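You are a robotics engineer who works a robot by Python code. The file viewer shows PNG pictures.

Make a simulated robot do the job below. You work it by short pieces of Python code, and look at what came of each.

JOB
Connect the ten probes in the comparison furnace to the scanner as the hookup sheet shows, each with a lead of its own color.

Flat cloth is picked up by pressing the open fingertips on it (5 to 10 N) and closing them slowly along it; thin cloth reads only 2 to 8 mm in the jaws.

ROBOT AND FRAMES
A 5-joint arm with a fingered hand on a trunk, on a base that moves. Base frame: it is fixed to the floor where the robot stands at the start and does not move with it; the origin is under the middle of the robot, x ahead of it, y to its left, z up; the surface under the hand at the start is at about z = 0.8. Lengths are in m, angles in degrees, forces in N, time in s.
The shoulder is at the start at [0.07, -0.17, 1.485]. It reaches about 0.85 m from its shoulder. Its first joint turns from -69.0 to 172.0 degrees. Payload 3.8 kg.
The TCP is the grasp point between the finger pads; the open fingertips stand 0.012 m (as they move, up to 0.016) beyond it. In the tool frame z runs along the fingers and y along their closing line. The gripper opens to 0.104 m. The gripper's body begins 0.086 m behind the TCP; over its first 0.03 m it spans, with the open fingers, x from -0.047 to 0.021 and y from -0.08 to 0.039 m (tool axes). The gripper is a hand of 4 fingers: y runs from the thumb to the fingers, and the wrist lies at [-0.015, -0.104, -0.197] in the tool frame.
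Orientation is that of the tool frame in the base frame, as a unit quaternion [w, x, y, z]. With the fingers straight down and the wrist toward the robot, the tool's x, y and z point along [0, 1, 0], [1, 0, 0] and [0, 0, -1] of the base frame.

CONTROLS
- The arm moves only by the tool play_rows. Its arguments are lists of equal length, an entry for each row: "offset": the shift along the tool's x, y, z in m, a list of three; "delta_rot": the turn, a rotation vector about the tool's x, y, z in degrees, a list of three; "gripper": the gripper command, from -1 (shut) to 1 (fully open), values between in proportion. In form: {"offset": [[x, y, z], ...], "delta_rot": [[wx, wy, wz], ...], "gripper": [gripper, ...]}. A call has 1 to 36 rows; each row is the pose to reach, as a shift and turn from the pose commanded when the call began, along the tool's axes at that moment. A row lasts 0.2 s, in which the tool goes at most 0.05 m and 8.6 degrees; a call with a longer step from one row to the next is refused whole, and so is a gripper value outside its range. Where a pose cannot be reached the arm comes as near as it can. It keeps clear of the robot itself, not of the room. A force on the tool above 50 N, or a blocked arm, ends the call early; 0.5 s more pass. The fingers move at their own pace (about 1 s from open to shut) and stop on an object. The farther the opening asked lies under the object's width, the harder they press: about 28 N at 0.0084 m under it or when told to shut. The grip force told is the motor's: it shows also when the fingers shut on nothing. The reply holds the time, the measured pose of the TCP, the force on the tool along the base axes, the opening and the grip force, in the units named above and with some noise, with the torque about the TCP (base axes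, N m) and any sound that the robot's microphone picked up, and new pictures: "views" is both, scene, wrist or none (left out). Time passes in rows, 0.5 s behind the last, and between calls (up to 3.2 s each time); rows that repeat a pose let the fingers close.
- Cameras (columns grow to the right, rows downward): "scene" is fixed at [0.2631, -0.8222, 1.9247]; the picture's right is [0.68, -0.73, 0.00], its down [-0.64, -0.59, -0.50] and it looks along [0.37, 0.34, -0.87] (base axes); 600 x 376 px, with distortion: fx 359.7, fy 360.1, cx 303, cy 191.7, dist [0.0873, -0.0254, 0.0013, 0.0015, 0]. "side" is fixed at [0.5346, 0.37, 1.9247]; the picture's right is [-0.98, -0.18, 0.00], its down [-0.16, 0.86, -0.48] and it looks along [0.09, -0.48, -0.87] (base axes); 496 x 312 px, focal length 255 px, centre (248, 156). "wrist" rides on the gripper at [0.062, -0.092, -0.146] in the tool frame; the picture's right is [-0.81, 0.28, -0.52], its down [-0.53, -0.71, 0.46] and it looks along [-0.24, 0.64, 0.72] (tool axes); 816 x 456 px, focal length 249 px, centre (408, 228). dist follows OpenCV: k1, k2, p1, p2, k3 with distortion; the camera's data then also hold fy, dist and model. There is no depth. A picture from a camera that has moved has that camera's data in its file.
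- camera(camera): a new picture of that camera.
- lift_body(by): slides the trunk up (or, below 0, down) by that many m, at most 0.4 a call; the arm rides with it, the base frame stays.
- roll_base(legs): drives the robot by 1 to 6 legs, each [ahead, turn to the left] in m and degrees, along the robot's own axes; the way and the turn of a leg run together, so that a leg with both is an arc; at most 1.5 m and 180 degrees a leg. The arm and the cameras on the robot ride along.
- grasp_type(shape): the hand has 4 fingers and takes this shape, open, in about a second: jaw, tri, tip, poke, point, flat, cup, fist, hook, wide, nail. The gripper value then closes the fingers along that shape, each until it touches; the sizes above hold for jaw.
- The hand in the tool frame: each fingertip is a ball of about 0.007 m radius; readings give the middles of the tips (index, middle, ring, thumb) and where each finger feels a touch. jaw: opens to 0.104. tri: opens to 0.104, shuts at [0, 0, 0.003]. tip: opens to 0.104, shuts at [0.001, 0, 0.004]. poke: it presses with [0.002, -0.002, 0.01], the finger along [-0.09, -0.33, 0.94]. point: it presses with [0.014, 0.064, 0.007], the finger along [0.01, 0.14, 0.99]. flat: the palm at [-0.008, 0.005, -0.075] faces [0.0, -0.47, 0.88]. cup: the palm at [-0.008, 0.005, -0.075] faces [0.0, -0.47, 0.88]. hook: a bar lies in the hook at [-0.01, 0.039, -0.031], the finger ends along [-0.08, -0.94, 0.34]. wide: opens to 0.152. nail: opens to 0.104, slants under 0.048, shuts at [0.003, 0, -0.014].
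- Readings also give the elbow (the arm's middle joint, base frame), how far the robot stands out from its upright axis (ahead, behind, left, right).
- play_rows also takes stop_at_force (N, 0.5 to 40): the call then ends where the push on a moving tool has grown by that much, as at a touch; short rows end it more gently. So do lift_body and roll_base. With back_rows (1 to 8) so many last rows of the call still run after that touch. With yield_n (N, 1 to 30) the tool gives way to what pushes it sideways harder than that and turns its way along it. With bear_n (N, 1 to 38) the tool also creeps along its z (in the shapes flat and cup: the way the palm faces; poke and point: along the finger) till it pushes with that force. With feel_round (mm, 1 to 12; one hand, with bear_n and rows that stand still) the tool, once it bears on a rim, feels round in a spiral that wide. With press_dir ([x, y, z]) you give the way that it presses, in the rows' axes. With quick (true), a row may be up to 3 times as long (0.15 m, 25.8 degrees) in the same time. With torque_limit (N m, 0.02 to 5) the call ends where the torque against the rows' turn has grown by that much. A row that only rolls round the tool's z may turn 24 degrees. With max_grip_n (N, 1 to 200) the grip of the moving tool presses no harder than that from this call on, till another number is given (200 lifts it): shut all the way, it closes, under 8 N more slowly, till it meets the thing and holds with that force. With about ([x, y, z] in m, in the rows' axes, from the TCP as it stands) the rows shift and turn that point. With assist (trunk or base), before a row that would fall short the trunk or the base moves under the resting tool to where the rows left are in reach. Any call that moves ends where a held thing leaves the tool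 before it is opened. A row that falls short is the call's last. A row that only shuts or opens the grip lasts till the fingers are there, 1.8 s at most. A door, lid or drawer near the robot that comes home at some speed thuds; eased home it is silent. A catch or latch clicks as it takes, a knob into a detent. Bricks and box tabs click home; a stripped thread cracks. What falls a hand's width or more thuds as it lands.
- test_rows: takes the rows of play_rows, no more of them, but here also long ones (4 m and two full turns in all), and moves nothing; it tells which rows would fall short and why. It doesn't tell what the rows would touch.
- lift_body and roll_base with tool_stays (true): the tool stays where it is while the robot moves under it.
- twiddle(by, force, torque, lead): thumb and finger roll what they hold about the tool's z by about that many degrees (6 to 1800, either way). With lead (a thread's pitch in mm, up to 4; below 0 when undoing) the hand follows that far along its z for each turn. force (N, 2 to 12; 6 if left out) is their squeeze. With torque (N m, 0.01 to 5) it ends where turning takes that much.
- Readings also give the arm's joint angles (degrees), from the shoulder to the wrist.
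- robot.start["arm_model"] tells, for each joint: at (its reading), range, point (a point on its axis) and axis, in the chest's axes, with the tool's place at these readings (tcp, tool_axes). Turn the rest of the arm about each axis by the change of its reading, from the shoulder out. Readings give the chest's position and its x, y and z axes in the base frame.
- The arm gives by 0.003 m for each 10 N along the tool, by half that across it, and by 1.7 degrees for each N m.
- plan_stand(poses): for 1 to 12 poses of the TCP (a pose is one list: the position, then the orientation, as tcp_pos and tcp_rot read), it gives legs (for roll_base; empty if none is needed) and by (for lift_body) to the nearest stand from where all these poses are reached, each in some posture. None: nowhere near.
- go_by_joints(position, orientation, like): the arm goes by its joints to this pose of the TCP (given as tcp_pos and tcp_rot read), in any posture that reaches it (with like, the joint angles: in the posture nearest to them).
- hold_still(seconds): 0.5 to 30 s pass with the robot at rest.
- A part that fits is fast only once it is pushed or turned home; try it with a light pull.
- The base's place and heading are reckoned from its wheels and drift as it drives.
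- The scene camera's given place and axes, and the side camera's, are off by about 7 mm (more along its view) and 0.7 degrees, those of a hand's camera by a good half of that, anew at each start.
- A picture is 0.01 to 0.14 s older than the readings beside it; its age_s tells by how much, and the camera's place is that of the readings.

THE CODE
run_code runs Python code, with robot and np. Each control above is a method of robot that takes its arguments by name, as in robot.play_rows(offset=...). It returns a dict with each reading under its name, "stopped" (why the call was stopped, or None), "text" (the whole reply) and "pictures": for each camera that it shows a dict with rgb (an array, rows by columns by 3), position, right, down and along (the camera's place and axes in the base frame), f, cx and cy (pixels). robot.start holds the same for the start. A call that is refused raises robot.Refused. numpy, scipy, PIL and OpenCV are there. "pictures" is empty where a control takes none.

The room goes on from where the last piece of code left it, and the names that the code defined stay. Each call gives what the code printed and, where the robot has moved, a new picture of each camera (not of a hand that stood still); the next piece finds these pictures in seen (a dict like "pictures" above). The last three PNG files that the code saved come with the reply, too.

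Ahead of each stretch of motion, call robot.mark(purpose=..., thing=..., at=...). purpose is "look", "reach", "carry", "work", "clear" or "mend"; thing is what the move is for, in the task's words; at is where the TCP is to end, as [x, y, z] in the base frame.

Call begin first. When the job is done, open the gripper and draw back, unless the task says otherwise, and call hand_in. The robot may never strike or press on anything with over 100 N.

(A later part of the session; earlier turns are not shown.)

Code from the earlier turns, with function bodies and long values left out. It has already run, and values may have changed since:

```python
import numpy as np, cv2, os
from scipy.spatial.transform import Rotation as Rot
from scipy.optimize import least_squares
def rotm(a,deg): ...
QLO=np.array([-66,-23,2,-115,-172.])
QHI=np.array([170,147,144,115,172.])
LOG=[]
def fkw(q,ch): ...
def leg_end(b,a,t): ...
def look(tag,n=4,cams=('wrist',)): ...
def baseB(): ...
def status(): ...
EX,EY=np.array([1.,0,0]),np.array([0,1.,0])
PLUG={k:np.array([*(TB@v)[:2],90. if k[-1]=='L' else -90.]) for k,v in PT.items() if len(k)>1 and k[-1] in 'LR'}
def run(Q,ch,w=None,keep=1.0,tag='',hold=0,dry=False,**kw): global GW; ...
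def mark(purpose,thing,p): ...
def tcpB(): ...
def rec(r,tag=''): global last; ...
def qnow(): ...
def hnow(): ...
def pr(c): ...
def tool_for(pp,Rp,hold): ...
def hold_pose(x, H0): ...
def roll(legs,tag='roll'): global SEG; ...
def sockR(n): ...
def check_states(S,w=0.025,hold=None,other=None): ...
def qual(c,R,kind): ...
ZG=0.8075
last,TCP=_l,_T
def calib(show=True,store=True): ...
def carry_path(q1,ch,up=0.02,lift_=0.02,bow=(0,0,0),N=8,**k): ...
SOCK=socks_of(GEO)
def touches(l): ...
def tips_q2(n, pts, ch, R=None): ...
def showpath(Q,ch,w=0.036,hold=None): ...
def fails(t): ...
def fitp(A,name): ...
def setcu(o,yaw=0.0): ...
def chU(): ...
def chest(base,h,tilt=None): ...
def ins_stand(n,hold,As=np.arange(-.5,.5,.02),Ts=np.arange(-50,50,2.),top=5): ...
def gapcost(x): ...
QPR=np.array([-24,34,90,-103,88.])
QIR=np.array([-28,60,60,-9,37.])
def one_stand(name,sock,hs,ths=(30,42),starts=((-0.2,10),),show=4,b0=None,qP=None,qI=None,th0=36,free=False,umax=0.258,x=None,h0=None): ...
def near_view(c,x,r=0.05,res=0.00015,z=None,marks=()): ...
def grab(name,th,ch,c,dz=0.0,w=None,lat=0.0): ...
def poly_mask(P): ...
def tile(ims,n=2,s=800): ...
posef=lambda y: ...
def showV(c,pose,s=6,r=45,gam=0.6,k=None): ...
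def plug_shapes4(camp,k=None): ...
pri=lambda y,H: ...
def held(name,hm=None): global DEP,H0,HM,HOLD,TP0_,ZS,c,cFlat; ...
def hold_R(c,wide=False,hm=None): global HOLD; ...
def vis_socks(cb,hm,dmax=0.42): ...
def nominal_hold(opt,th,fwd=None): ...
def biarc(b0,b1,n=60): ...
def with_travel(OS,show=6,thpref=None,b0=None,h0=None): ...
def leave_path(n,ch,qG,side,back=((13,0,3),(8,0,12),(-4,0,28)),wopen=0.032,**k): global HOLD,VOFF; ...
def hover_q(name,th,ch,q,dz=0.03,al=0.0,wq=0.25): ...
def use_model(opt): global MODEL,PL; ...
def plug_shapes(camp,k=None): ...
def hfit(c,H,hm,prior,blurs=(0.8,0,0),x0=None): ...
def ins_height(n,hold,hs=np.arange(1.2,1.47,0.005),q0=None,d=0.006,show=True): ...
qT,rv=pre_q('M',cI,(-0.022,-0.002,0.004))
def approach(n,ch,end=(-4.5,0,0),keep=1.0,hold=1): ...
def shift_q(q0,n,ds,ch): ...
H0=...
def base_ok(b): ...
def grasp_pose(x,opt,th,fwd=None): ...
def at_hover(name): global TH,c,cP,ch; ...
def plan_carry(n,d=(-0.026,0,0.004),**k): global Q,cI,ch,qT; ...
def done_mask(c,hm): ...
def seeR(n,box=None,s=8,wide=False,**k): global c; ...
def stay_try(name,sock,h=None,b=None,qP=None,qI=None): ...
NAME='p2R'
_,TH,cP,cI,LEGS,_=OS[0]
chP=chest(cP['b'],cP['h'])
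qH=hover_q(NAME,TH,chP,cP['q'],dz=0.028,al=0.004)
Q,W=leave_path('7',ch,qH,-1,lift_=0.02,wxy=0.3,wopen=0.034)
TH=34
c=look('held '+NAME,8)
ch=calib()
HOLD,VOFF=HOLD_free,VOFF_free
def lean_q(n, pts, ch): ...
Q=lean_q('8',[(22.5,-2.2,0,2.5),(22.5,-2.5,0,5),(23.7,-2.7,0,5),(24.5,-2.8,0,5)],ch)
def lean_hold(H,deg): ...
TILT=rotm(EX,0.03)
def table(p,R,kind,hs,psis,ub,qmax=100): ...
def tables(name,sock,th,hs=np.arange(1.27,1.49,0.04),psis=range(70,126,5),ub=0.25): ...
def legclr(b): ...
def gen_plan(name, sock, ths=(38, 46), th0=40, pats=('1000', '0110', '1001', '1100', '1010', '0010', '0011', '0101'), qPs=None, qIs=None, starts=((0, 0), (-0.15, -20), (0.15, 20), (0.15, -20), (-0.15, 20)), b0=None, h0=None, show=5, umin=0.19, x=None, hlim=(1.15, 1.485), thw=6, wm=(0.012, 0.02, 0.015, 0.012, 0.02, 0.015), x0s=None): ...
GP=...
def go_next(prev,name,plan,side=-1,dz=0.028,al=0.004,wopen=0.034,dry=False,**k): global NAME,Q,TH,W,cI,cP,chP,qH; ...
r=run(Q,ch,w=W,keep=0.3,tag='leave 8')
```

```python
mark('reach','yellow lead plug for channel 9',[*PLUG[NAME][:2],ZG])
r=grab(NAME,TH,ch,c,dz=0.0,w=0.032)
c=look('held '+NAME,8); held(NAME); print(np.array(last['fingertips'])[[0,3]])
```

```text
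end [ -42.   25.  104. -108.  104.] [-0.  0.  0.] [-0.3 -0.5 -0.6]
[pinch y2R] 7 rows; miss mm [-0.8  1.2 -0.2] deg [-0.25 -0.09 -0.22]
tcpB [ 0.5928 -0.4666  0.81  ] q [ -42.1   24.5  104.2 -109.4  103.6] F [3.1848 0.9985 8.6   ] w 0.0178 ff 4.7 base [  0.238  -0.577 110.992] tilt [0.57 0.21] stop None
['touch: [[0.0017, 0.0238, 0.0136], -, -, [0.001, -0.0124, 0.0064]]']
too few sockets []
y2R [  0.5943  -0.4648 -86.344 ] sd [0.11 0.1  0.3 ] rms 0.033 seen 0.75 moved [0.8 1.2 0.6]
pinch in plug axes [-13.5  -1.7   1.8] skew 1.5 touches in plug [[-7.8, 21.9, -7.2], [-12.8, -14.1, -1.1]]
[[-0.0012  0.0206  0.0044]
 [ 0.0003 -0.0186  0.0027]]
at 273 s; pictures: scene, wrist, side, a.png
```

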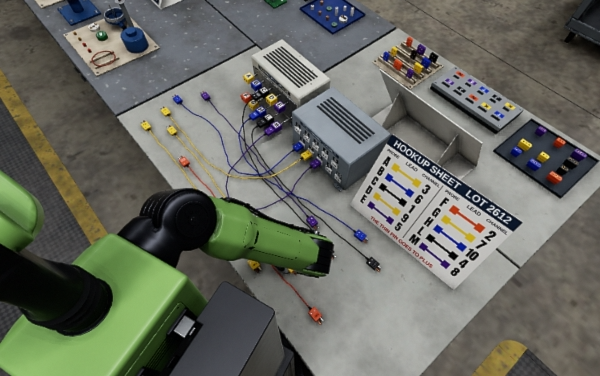

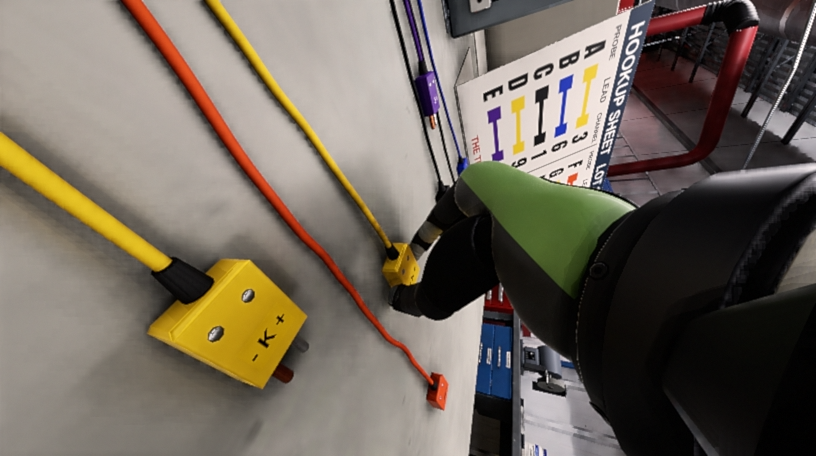

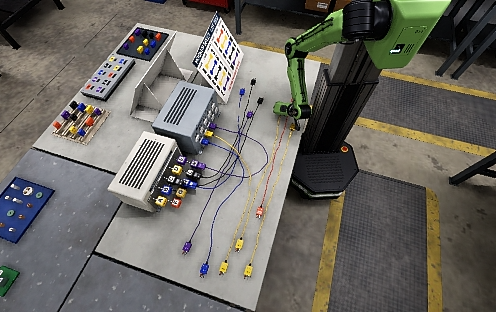

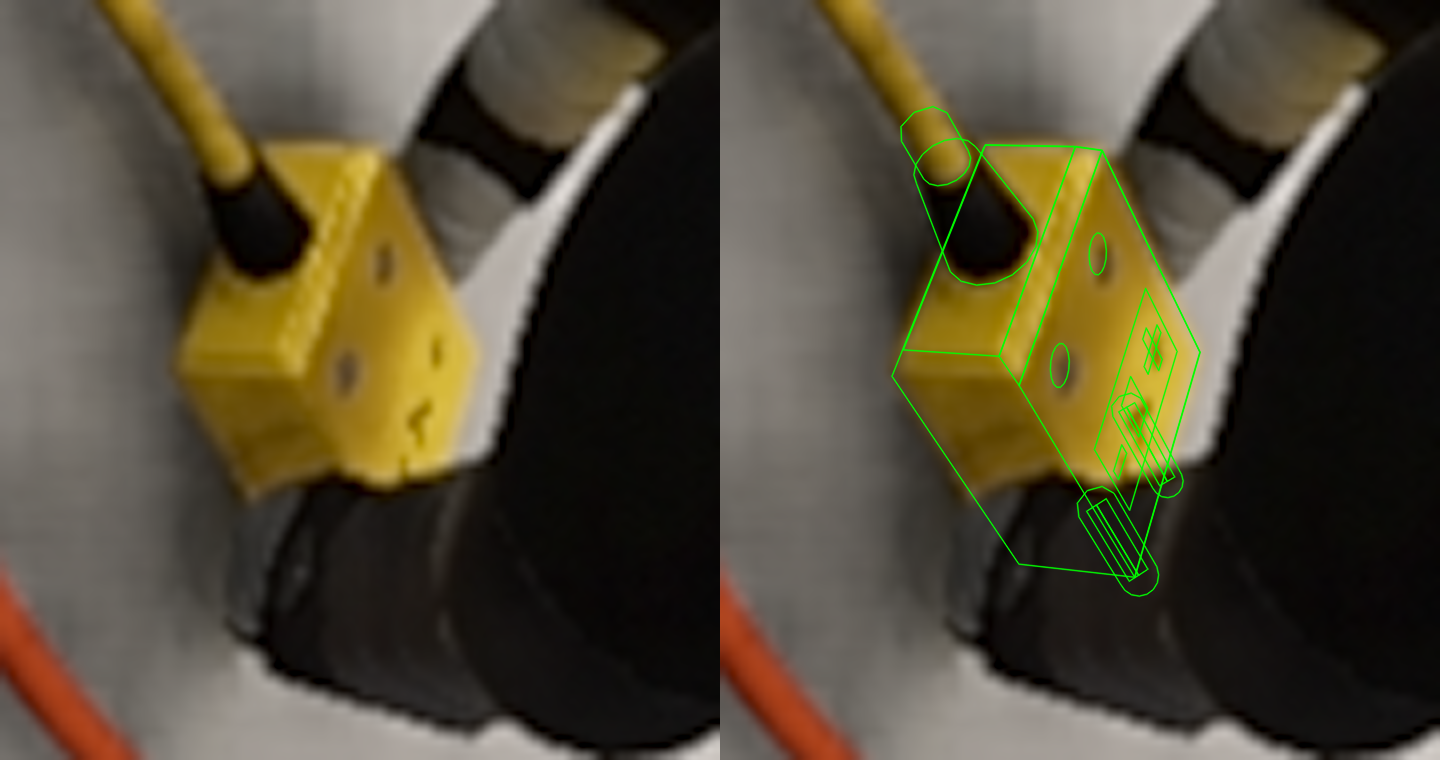

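```python
def ease(dz=0.0018):
    p_,R_=tcpB(); o=(R_.T@np.array([0,0,dz])).tolist()
    rec(robot.play_rows(offset=[o,o],delta_rot=[[0,0,0]]*2,gripper=[-1,-1]),'pinch '+NAME+' b'); status(); print(np.array(last['fingertips'])[[0,3]].tolist(),touches(last))
ease()
c=look('held '+NAME,8); held(NAME)
for l in LOG:
    if isinstance(l,dict) and l.get('tag','').startswith('pinch') and l['tag'][8:9]=='R' or (isinstance(l,dict) and l.get('tag','').startswith('pinch') and 'R' in l['tag']): print(l['tag'],l['tcp_pos'],l['wrist_force'])
```

```text
tcpB [ 0.592  -0.4676  0.8101] q [ -42.3   24.4  104.3 -109.3  103.6] F [0.973  0.2517 4.    ] w 0.0164 ff 27.8 base [  0.238  -0.577 110.992] tilt [0.58 0.21] stop None
[[-0.0003, 0.0175, 0.0037], [0.0004, -0.0148, 0.0033]] [[-0.0008  0.0142  0.0054]
 [ 0.001  -0.0112  0.0029]]
too few sockets []
y2R [  0.5943  -0.4654 -85.5298] sd [0.11 0.09 0.28] rms 0.056 seen 0.78 moved [0.8 0.6 1.5]
pinch in plug axes [-13.3  -2.6   1.9] skew 2.2 touches in plug [[-10.9, 11.5, 0.8], [-14.8, -13.7, 1.7]]
pinch b2R [0.6214, -0.4357, 0.8122] [-0.1, 0.0, 1.1]
pinch y1R [0.5587, -0.4579, 0.813] [-0.6, 0.0, 2.6]
pinch p2R [0.5549, -0.7359, 0.8119] [1.2, 0.6, 8.5]
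pinch p2R b [0.5546, -0.7376, 0.8126] [1.0, 0.4, 3.5]
pinch y2R [0.5072, -0.5471, 0.8112] [3.3, 0.5, 8.6]
pinch y2R b [0.507, -0.5499, 0.8114] [1.0, 0.1, 4.0]
at 274 s; pictures: scene, wrist, side, a.png
```

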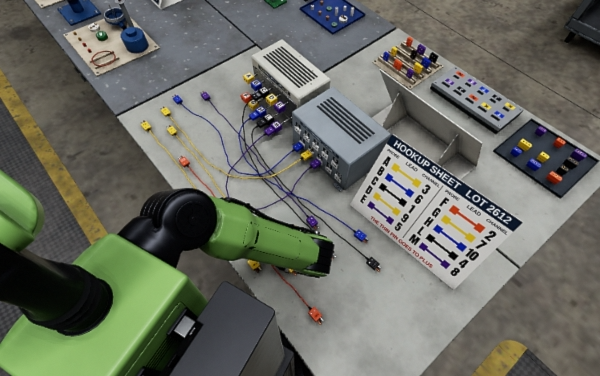

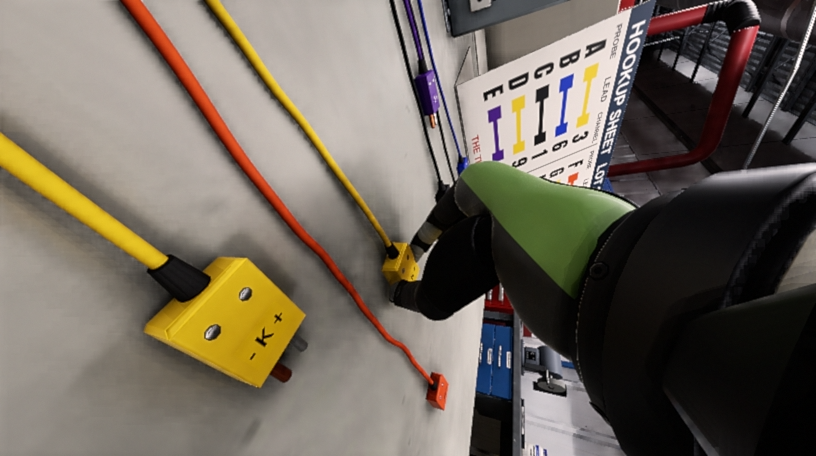

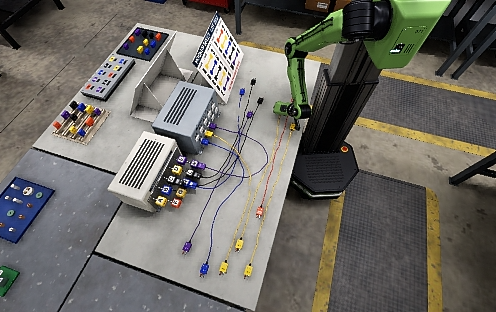

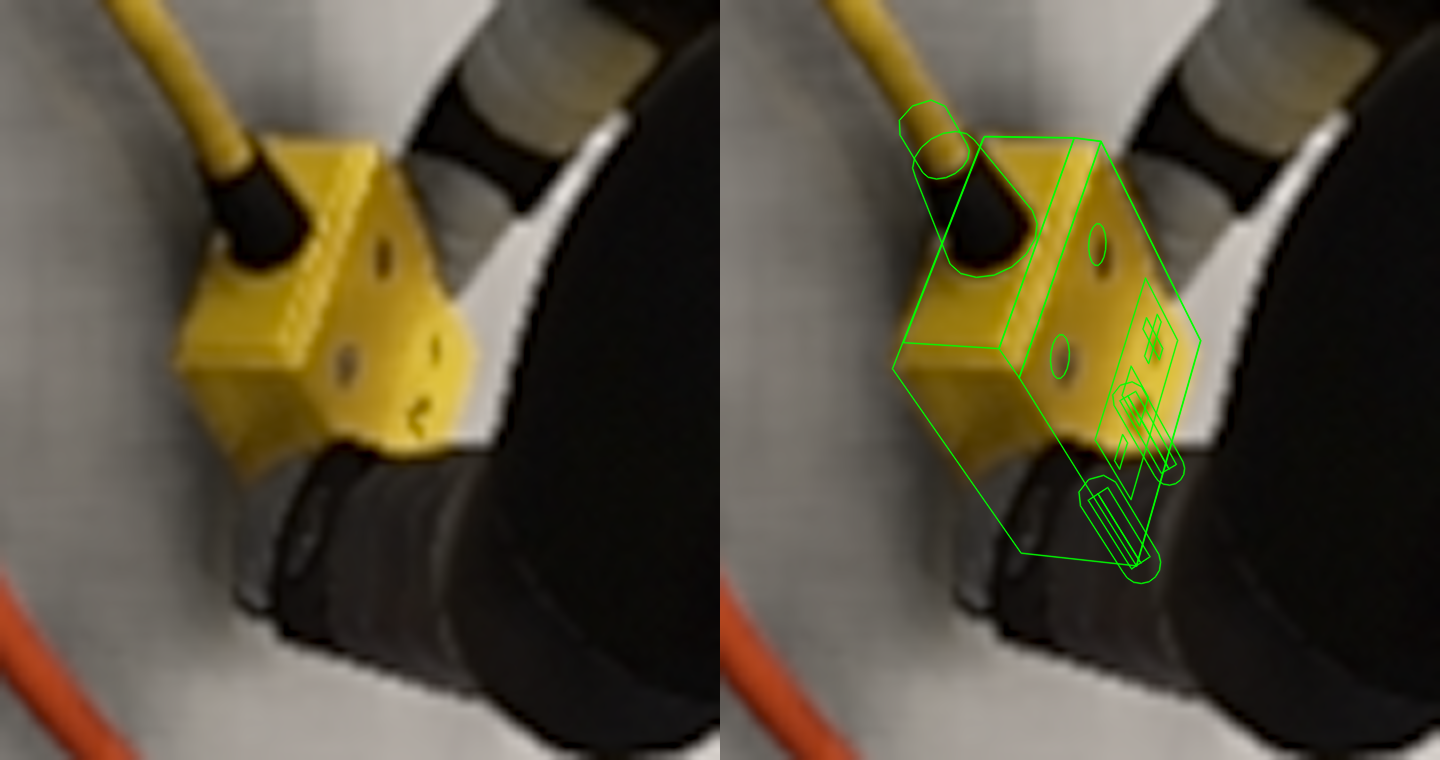

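```python
def ins_leg(n,Hn,b0,h,leg0,q0,wa=0.1):
    # base leg from b0 after which the held plug lines up with socket n
    p,R=tool_for(SOCK[n]-[0.006,0,0],sockR(n),Hn)
    def f(x):
        b=np.array(leg_end(b0,x[0]/100,x[1])); pp,RR=fkw(x[2:],chest(b,h))[2:]
        return np.r_[(pp-p)*1000,Rot.from_matrix(RR@R.T).as_rotvec(degrees=True),(x[0]-leg0[0]*100)*wa,(x[1]-leg0[1])*0.02,max(b[0]-0.257,0)*300,max(0.342-legclr(b),0)*300]
    x=least_squares(f,np.r_[leg0[0]*100,leg0[1],q0],x_scale=5).x; b=np.array(leg_end(b0,x[0]/100,x[1])); d=dict(a=x[0]/100,t=x[1],h=h,b=b,q=x[2:]); qual(d,R,'ins'); gapcost(d); pr(d); return d
def way_q(P,ch_,ql):
    W_=np.array([1,1,1,0.7,0.7])*0.001
    return least_squares(lambda q:np.r_[(fkw(q,ch_)[2]-P)*5,(q-ql)*W_],np.clip(ql,QLO+4.1,QHI-4.1),bounds=(QLO+4,QHI-4),x_scale=10).x
def Hnom(): return hold_pose(np.r_[0,0,0,H0[1]@np.radians([-0.5,-1.5,-2] if NAME[-1]=='R' else [0,0,-3])],H0)
ch=calib(); T_=TILT; TILT=rotm(EX,0.05)
cI=ins_leg('9',Hnom(),baseB(),hnow(),(cI['a'],cI['t']),cI['q']); chI=chest(cI['b'],cI['h']); TILT=T_
qM=way_q(np.array([0.785,-0.385,0.885]),chI,qnow()+(cI['q']-qnow())*0.62); print(qM.round(),fkw(qM,ch)[2].round(3))
Q=carry_path(qM,ch,up=0.03,lift_=0.015); showpath(Q,ch,0.025,HOLD); run(Q,ch,keep=0.3,dry=True)
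print(check_states([(qM,chest(leg_end(baseB(),cI['a']*s,cI['t']*s),hnow())) for s in np.linspace(0,1,7)],0.025,HOLD))
for ch_ in(ch,chI): R=fkw(qM,ch_)[3]@HOLD[1]; print('plug axis',R[:,0].round(2),'up',R[:,2].round(2))
```

```text
calib dp [2.  1.  2.9] dr [0.1 0.  0.1] err 10.2 bias [-0.6  0.3  1.5 -1.   0.3]
a -0.009 t -25.4 h 1.390 b [ 0.24  -0.586 85.548] q [-21.  51.  70. -15.  16.] k [ 0.7  0.7 -0.1] ax [-0.6  0.8  0.2] s 0.12 gap 1 qc 1.2 tot 0.0
[-31.  51. 105. -76.  45.] [ 0.657 -0.158  0.88 ]
[[0.59, -0.44, 0.83], [0.61, -0.38, 0.84], [0.62, -0.32, 0.86], [0.63, -0.27, 0.87], [0.64, -0.22, 0.88], [0.65, -0.18, 0.88], [0.66, -0.16, 0.88]]
[[-42.0, 27.0, 109.0, -111.0, 101.0], [-37.0, 38.0, 111.0, -105.0, 80.0], [-34.0, 47.0, 110.0, -90.0, 60.0], [-31.0, 51.0, 105.0, -76.0, 45.0]]
14 rows gear 0.178 plug 7 bench 0.019 arm 0.20 max gap 0.008
dry ok 14 (np.float64(0.0375915301542893), np.float64(6.83996706637231))
gear 0.084 scanner bench 0.065 arm 0.25
plug axis [ 0.98 -0.2  -0.06] up [0.09 0.15 0.98]
plug axis [ 0.8  -0.6  -0.05] up [0.13 0.1  0.99]
at 274 s; pictures: scene, wrist, side
```

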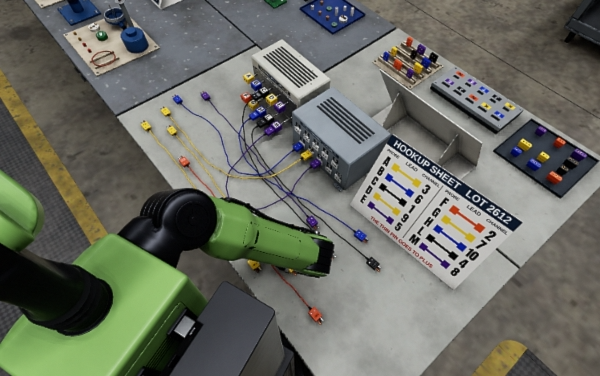

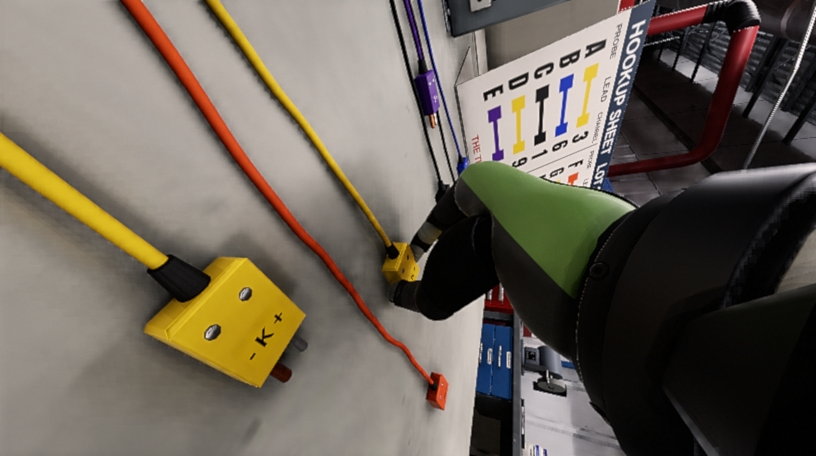

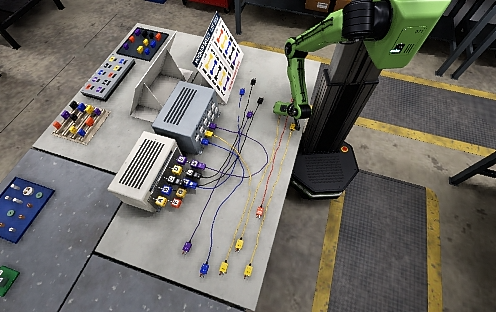

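```python
qM=way_q(np.array([0.745,-0.455,0.905]),chI,qnow()+(cI['q']-qnow())*0.45); print(qM.round(),fkw(qM,ch)[2].round(3))
Q=carry_path(qM,ch,up=0.03,lift_=0.015); showpath(Q,ch,0.025,HOLD)
print(check_states([(qM,chest(leg_end(baseB(),cI['a']*s,cI['t']*s),hnow())) for s in np.linspace(0,1,7)],0.025,HOLD))
for ch_ in(ch,chI): R=fkw(qM,ch_)[3]@HOLD[1]; print('plug axis',R[:,0].round(2),'up',R[:,2].round(2))
mark('carry','yellow lead plug to scanner channel 9',fkw(qM,chI)[2])
r=run(Q,ch,keep=0.3,tag='lift y2R')
if r is not None and not r['stopped']:
    roll([(cI['a'],cI['t'])]); seeR('9',wide=True); ch=calib()
```

```text
[ -32.   47.  112. -101.   58.] [ 0.651 -0.238  0.901]
[[0.59, -0.45, 0.83], [0.61, -0.39, 0.85], [0.63, -0.33, 0.88], [0.64, -0.28, 0.89], [0.65, -0.25, 0.9]]
[[-43.0, 27.0, 109.0, -111.0, 101.0], [-36.0, 39.0, 113.0, -112.0, 79.0], [-32.0, 46.0, 112.0, -102.0, 60.0]]
11 rows gear 0.192 plug 8 bench 0.021 arm 0.20 max gap 0.008
gear 0.137 scanner bench 0.086 arm 0.26
plug axis [ 0.82 -0.57  0.05] up [0.05 0.16 0.99]
plug axis [ 0.5  -0.87  0.06] up [0.11 0.12 0.99]
[lift y2R] 11 rows; miss mm [-2.1  0.1 -1. ] deg [0.21 0.47 0.13]
tcpB [ 0.6489 -0.2383  0.8996] q [ -31.7   46.4  112.  -101.2   58.3] F [ 0.9658 -0.3566 -0.3   ] w 0.0172 ff 12.5 base [  0.238  -0.577 110.992] tilt [0.59 0.22] stop None
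['touch: [[0.0009, 0.0135, 0.0046], -, -, [0.0019, -0.0124, 0.0024]]']
tcpB [ 0.7498 -0.4511  0.8955] q [-30.7  45.8 109.5 -99.5  57.2] F [ 0.3647  0.2588 -0.9   ] w 0.0172 ff 12.9 base [ 0.244 -0.584 85.492] tilt [ 0.   -0.01] stop None
located: shift [ 3.  -4.1 -0.1] view [ 0.  -0.  -1.2  0.7  2.  -0. ] px {'5': 0.11, '4': 0.09, '10': 0.17, '9': 0.13}
touch mid moved in plug [-1.47  0.23 -0.25] turn from flat [ 0.9 -3.6 -7.1] rms 0.064 tips moved [ 0.1  -5.63  1.35] touch line [-0.8 -3.3]
pin tips from 9: mm [-153.74 -198.77   49.03] roll,pitch,yaw [-11.3  -1.8 -67. ]
calib dp [ 1.5 -1.1  1.6] dr [-0.   0.  -0.1] err 0.7 bias [ 0.3 -0.1 -0.4  0.5 -0.4]
at 280 s; pictures: scene, wrist, side, a.png
```

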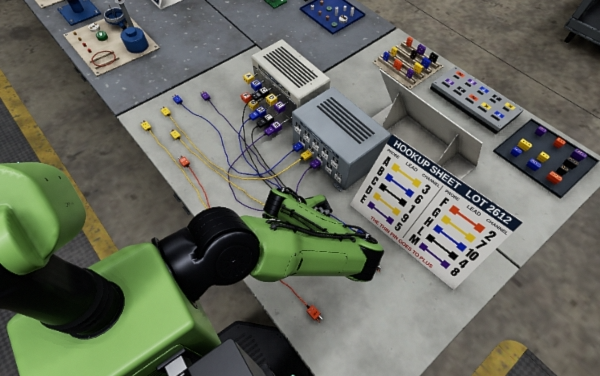

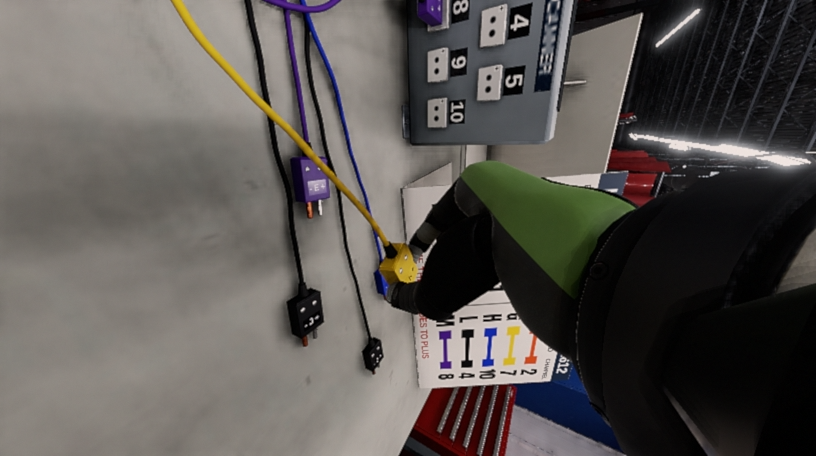

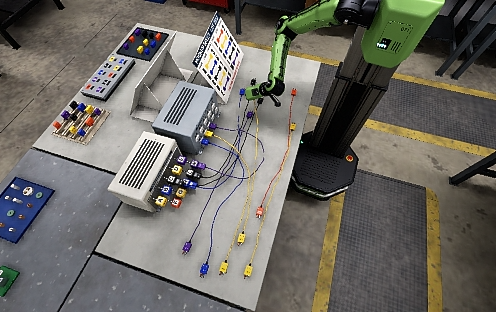

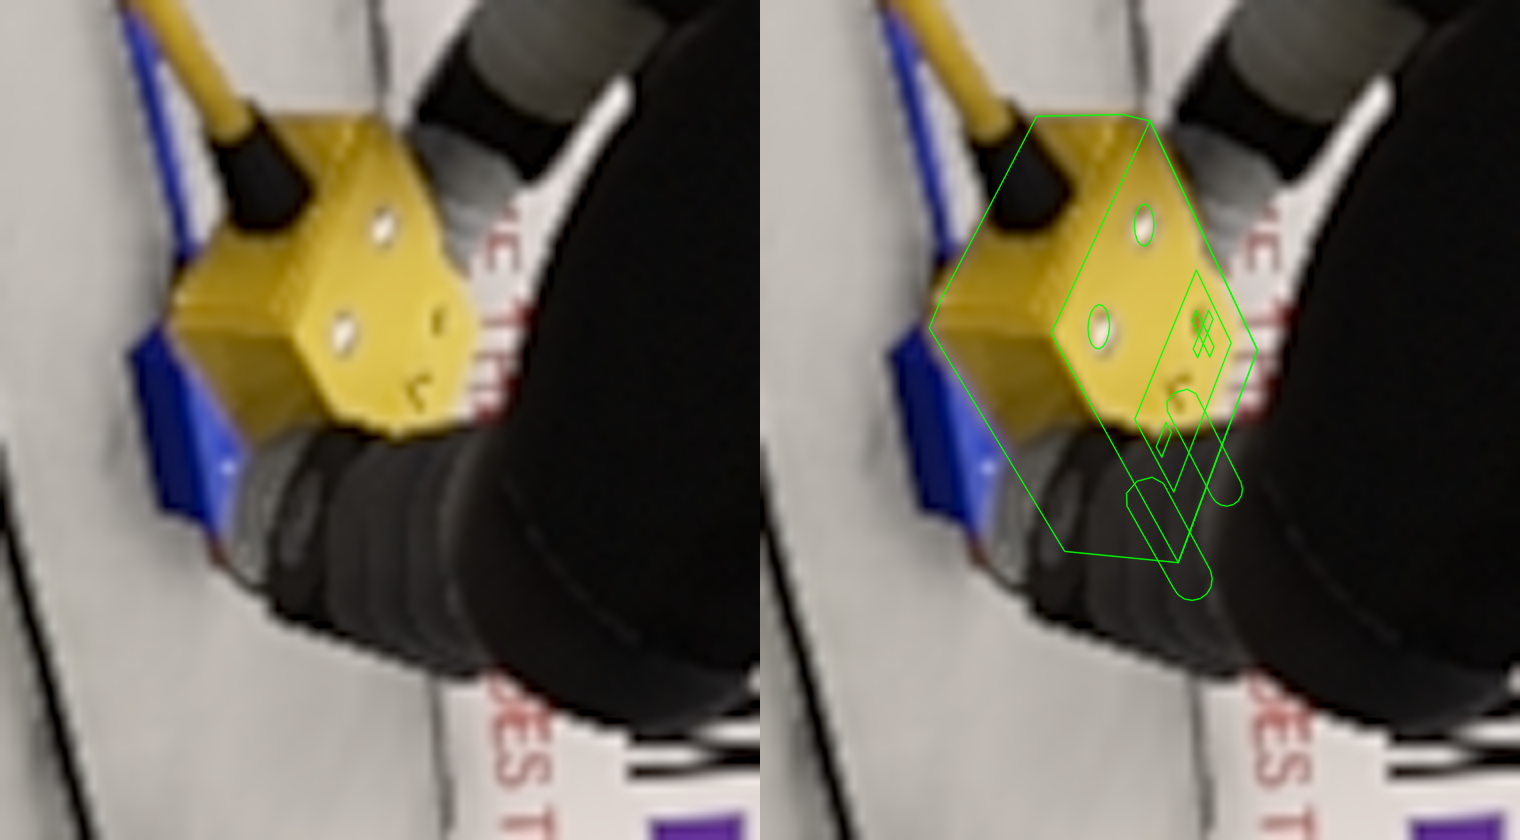

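```python
plan_carry('9',up=-0.05,lift_=0.008,bow=(-0.012,0.012,0))
mark('carry','yellow lead plug to scanner channel 9',fkw(qT,ch)[2])
r=run(Q,ch,keep=0.3,tag='carry 9')
if r is not None: seeR('9',wide=True); ch=calib()
```

```text
calib dp [ 1.5 -1.1  1.6] dr [-0.   0.  -0.1] err 0.7 bias [ 0.3 -0.1 -0.4  0.5 -0.4]
at socket [-20.  50.  71. -16.  16.] [-0.  0.  0.]
[[0.76, -0.43, 0.89], [0.78, -0.39, 0.89], [0.8, -0.35, 0.88], [0.82, -0.33, 0.87], [0.84, -0.3, 0.86], [0.86, -0.29, 0.86]]
[[-29.0, 46.0, 108.0, -94.0, 55.0], [-27.0, 50.0, 102.0, -69.0, 40.0], [-27.0, 52.0, 89.0, -38.0, 24.0]]
13 rows gear 0.015 plug 8 bench 0.042 arm 0.19 max gap 0.001
dry ok 13 (np.float64(0.02267030401102219), np.float64(6.46064487424739))
[carry 9] 13 rows; miss mm [ 1.9 -0.8 -1.4] deg [-0.12  0.09 -0.06]
tcpB [ 0.8617 -0.2883  0.8526] q [-24.2  51.1  80.6 -23.8  18.1] F [-0.3271 -1.1632 -0.3   ] w 0.0183 ff 12.4 base [ 0.246 -0.587 85.44 ] tilt [ 0.03 -0.  ] stop None
['touch: [[0.0001, 0.0136, 0.0043], -, -, [0.001, -0.0104, 0.0033]]']
located: shift [-0.8  0.5 -0.1] view [-0.5  0.4 -0.5  1.7  1.2  0.6] px {'5': 0.18, '10': 0.25, 'M': 0.26}
touch mid moved in plug [-1.09  0.37  0.52] turn from flat [ 0.7 -1.4 -2.8] rms 0.038 tips moved [-0.05  3.22 -1.25] touch line [ 2.4 -1.5]
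pin tips from 9: mm [-27.54  -2.01   2.25] roll,pitch,yaw [-0.4  1.7 -0.7]
calib dp [-0.9  1.2  1.8] dr [ 0.1 -0.   0. ] err 2.9 bias [ 0.4 -0.5 -0.5  0.4 -0.8]
at 284 s; pictures: scene, wrist, side, a.png
```

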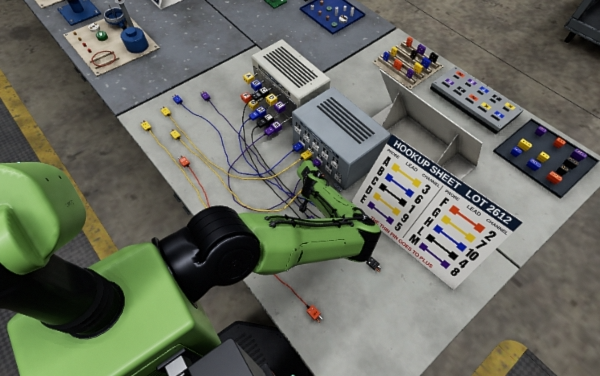

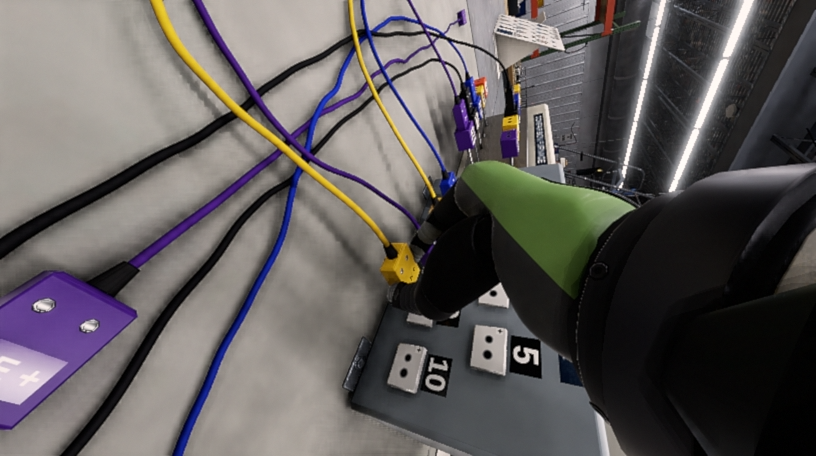

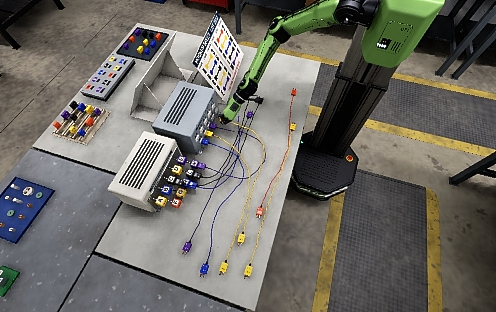

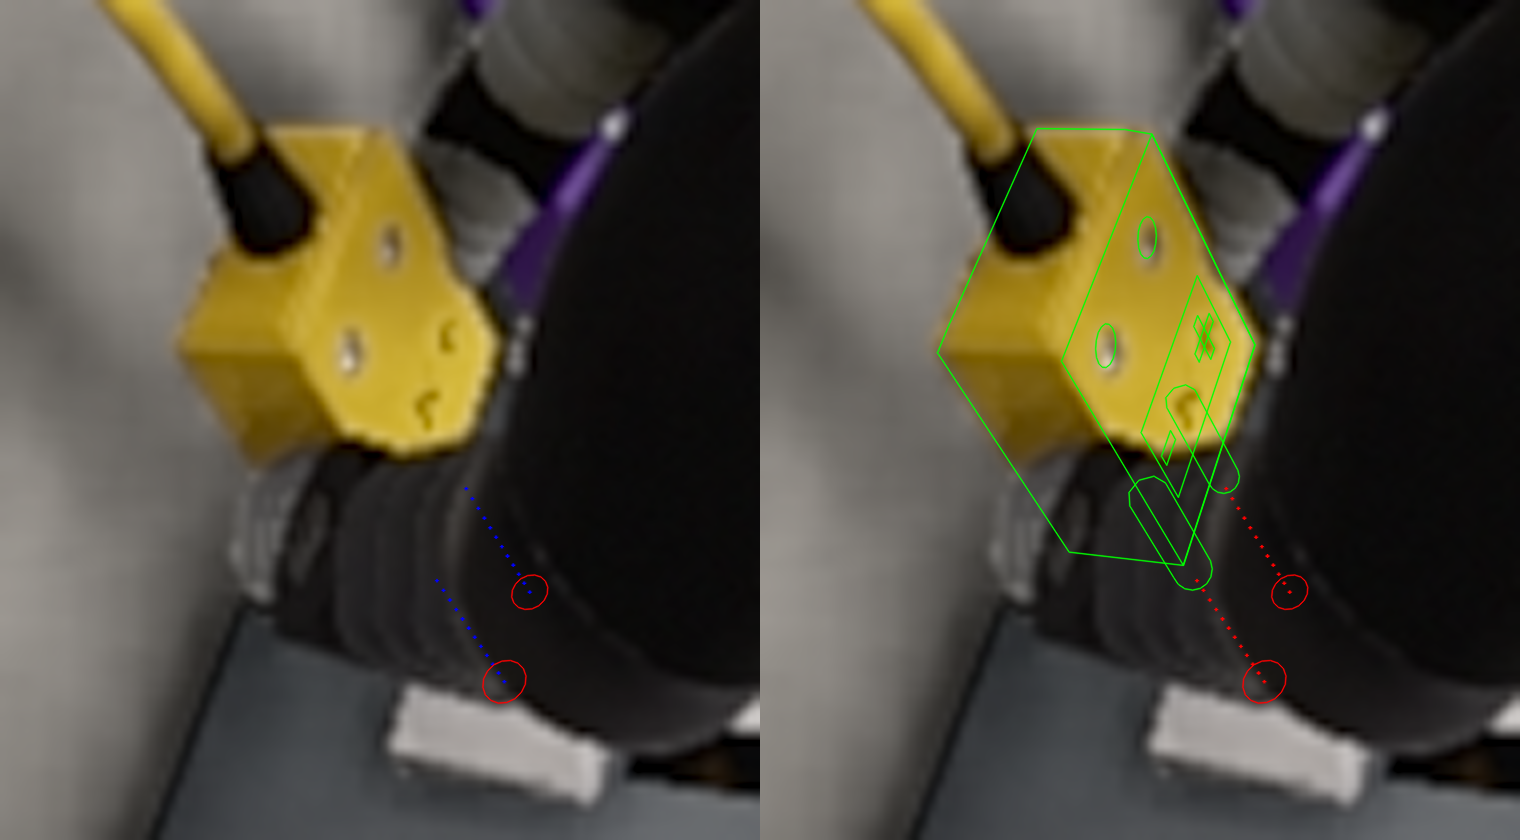

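```python
mark('carry','yellow lead plug to scanner channel 9',SOCK['9']-[0.03,0,0])
approach('9',ch,end=(-4.5,0,0)); seeR('9'); ch=calib()
```

```text
pin tips from 9: mm [-27.54  -2.01   2.25] roll,pitch,yaw [-0.4  1.7 -0.7]
end turn [ 0. -0. -0.]
[line up 9] 7 rows; miss mm [-1.7  0.8 -0.3] deg [-0.04 -0.2   0.14]
tcpB [ 0.8816 -0.2853  0.849 ] q [-21.5  50.6  74.8 -19.2  15.1] F [-0.5158  0.7307 -0.4   ] w 0.0182 ff 12.7 base [ 0.244 -0.586 85.351] tilt [0.02 0.  ] stop None
['touch: [[-0.0007, 0.0136, 0.0041], -, -, [-0.0002, -0.0101, 0.0029]]']
located: shift [0.1 0.1 0.1] view [ 0.5 -0.1  0.2  1.7 -0.1  0. ] px {'5': 0.27, '10': 0.24, 'M': 0.39}
touch mid moved in plug [-0.92  0.46  1.08] turn from flat [-0.5 -1.8 -1.7] rms 0.036 tips moved [0.45 0.61 0.49] touch line [ 3.1 -1.3]
pin tips from 9: mm [-3.98  1.13  1.22] roll,pitch,yaw [-1.2 -0.6  1.4]
calib dp [-0.1 -0.3  2.1] dr [ 0.1  0.2 -0.1] err 2.8 bias [ 0.5 -0.7 -0.4  0.2 -1.2]
at 286 s; pictures: scene, wrist, side, a.png
```

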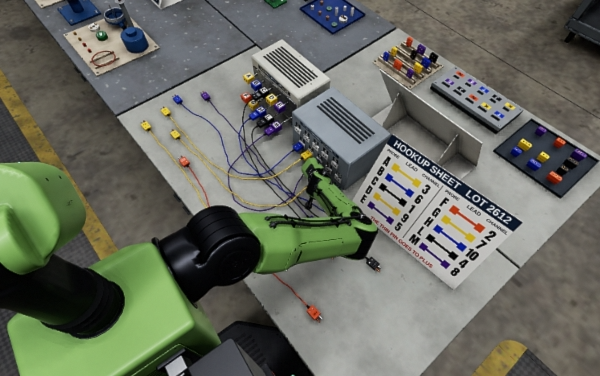

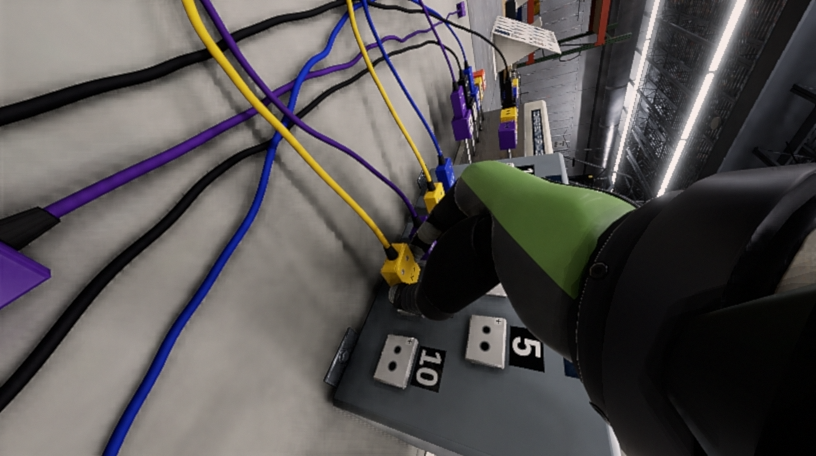

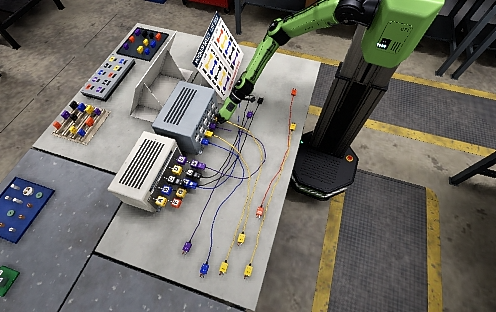

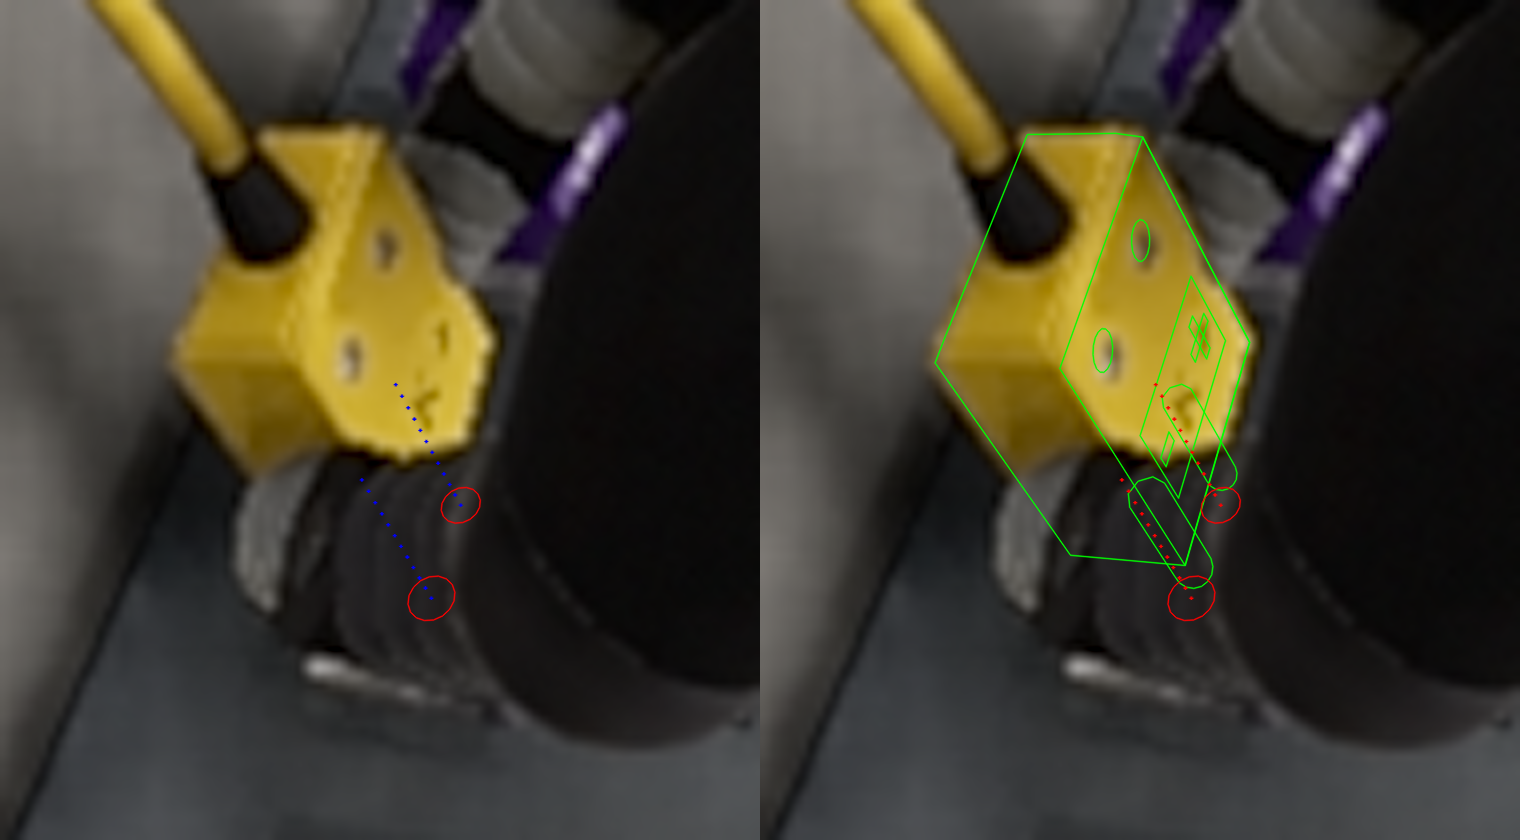

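```python
HOLD_free=HOLD; VOFF_free=VOFF.copy()
mark('work','yellow lead plug into scanner channel 9',SOCK['9'])
Q=tips_q2('9',[(-3.5,0.3,0.2),(-2.7,0.3,0.2),(-1.6,0.3,0.2),(-0.2,0.3,0.2),(1.5,0.3,0.2),(3,0.3,0.2)],ch); r=run(Q,ch,tag='feed 9')
seeR('9')
```

```text
[feed 9] 6 rows; miss mm [1.1 1.4 0.3] deg [ 0.03 -0.06 -0.12]
tcpB [ 0.8902 -0.2847  0.8483] q [-20.8  50.6  72.8 -17.5  15. ] F [-2.3417 -0.5625  0.7   ] w 0.0182 ff 12.5 base [ 0.246 -0.587 85.444] tilt [ 0.01 -0.01] stop None
['touch: [[-0.0001, 0.0142, 0.0042], -, -, [0.0002, -0.0102, 0.0021]]']
located: shift [ 0.1 -0.3 -0.1] view [-0.4 -0.5 -0.2  2.   0.9 -0.7] px {'5': 0.3, '10': 0.27, 'M': 0.7}
touch mid moved in plug [-1.03  0.58  1.48] turn from flat [ 0.6 -2.6 -2.4] rms 0.04 tips moved [-0.47 -0.22 -0.06] touch line [ 3.2 -4.3]
pin tips from 9: mm [ 2.57  0.42 -0.08] roll,pitch,yaw [ 0.4 -1.6  0.4]
at 287 s; pictures: scene, wrist, side, a.png
```

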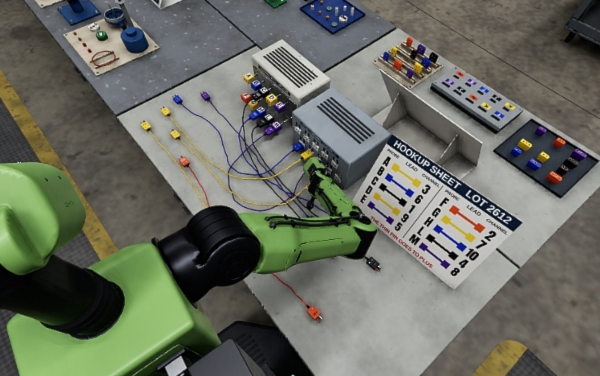

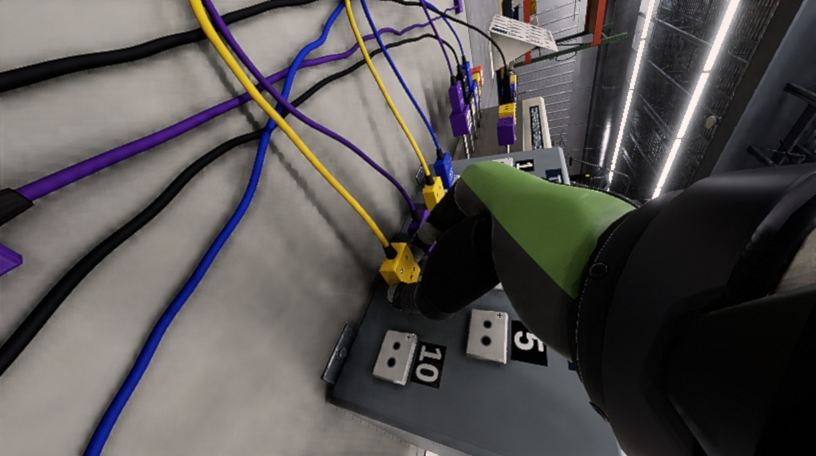

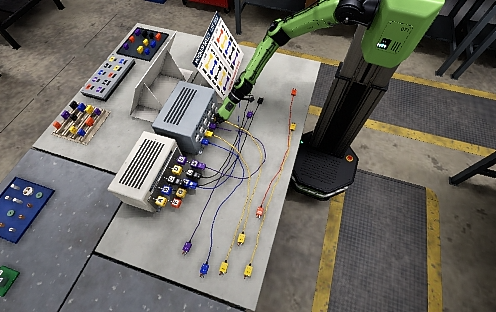

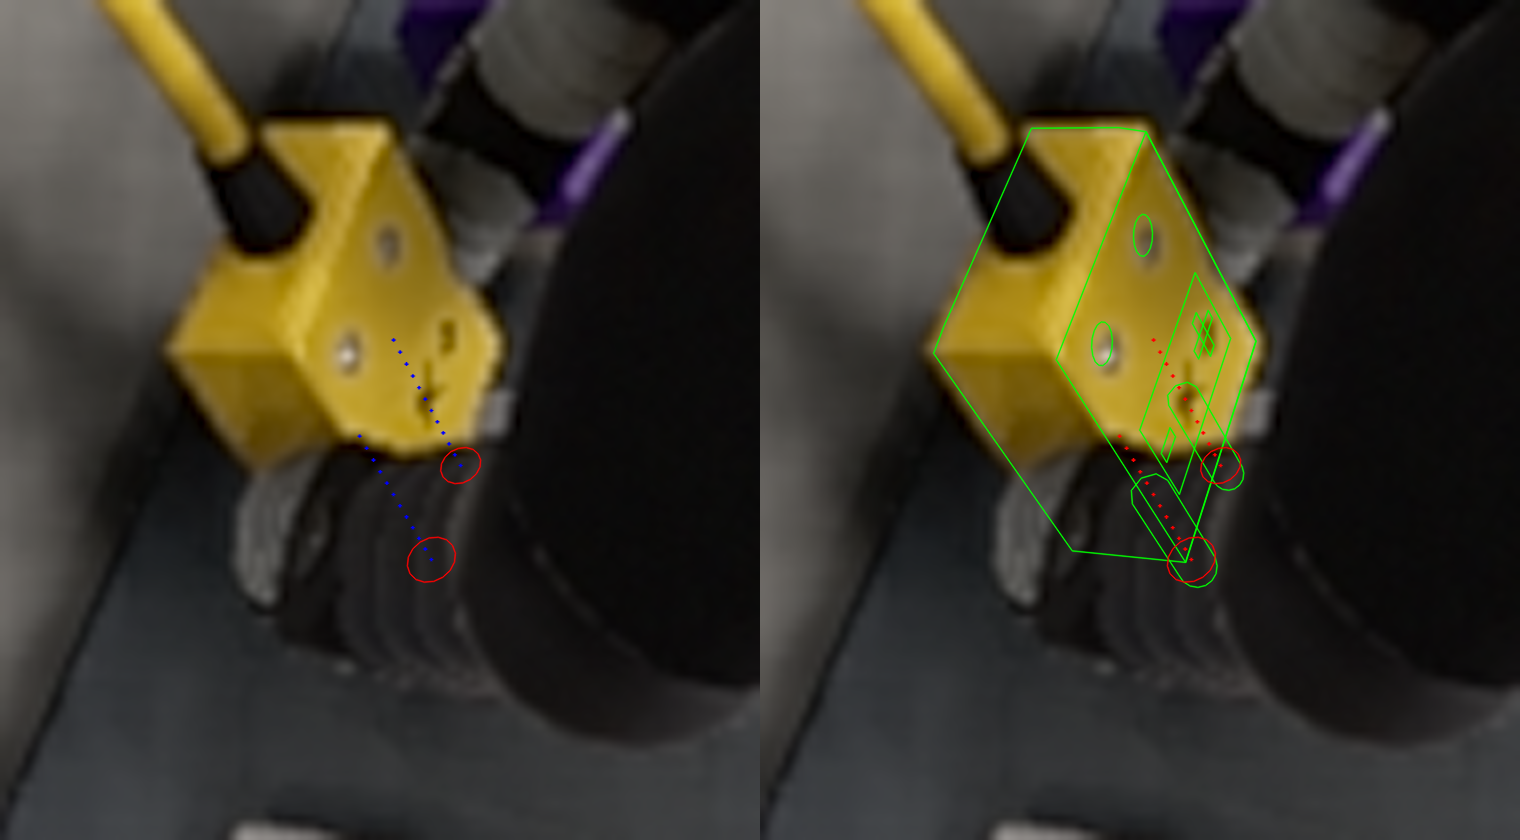

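```python
HOLD,VOFF=HOLD_free,VOFF_free
Q=tips_q2('9',[(4.5,0.0,0.2),(6,-0.1,0.2),(7.5,-0.3,0.2),(9,-0.4,0.2)],ch,R=sockR('9')); r=run(Q,ch,tag='feed 9b')
tp=seeR('9')
```

```text
[feed 9b] 4 rows; miss mm [-0.8 -0.1  2.4] deg [ 0.31  0.24 -0.08]
tcpB [ 0.8944 -0.2862  0.8507] q [-20.6  51.   71.8 -16.5  17.3] F [-3.319   2.5286  0.1   ] w 0.0168 ff 27.8 base [ 0.245 -0.586 85.369] tilt [-0.    0.01] stop None
['touch: [[-0.0001, 0.0138, 0.0038], -, -, [0.0009, -0.0115, 0.0038]]']
located: shift [ 0.1  0.2 -0. ] view [ 0.1  0.5 -1.   0.5  1.4  0.2] px {'5': 0.22, '10': 0.29, '1': 0.2, 'M': 0.29}
touch mid moved in plug [0.33 0.04 0.53] turn from flat [-0.  -1.7 -2.9] rms 0.045 tips moved [-1.75 -0.76 -0.29] touch line [1.1 1.1]
pin tips from 9: mm [ 5.94 -0.68  0.61] roll,pitch,yaw [ 1.   0.3 -1.4]
at 288 s; pictures: scene, wrist, side, a.png
```

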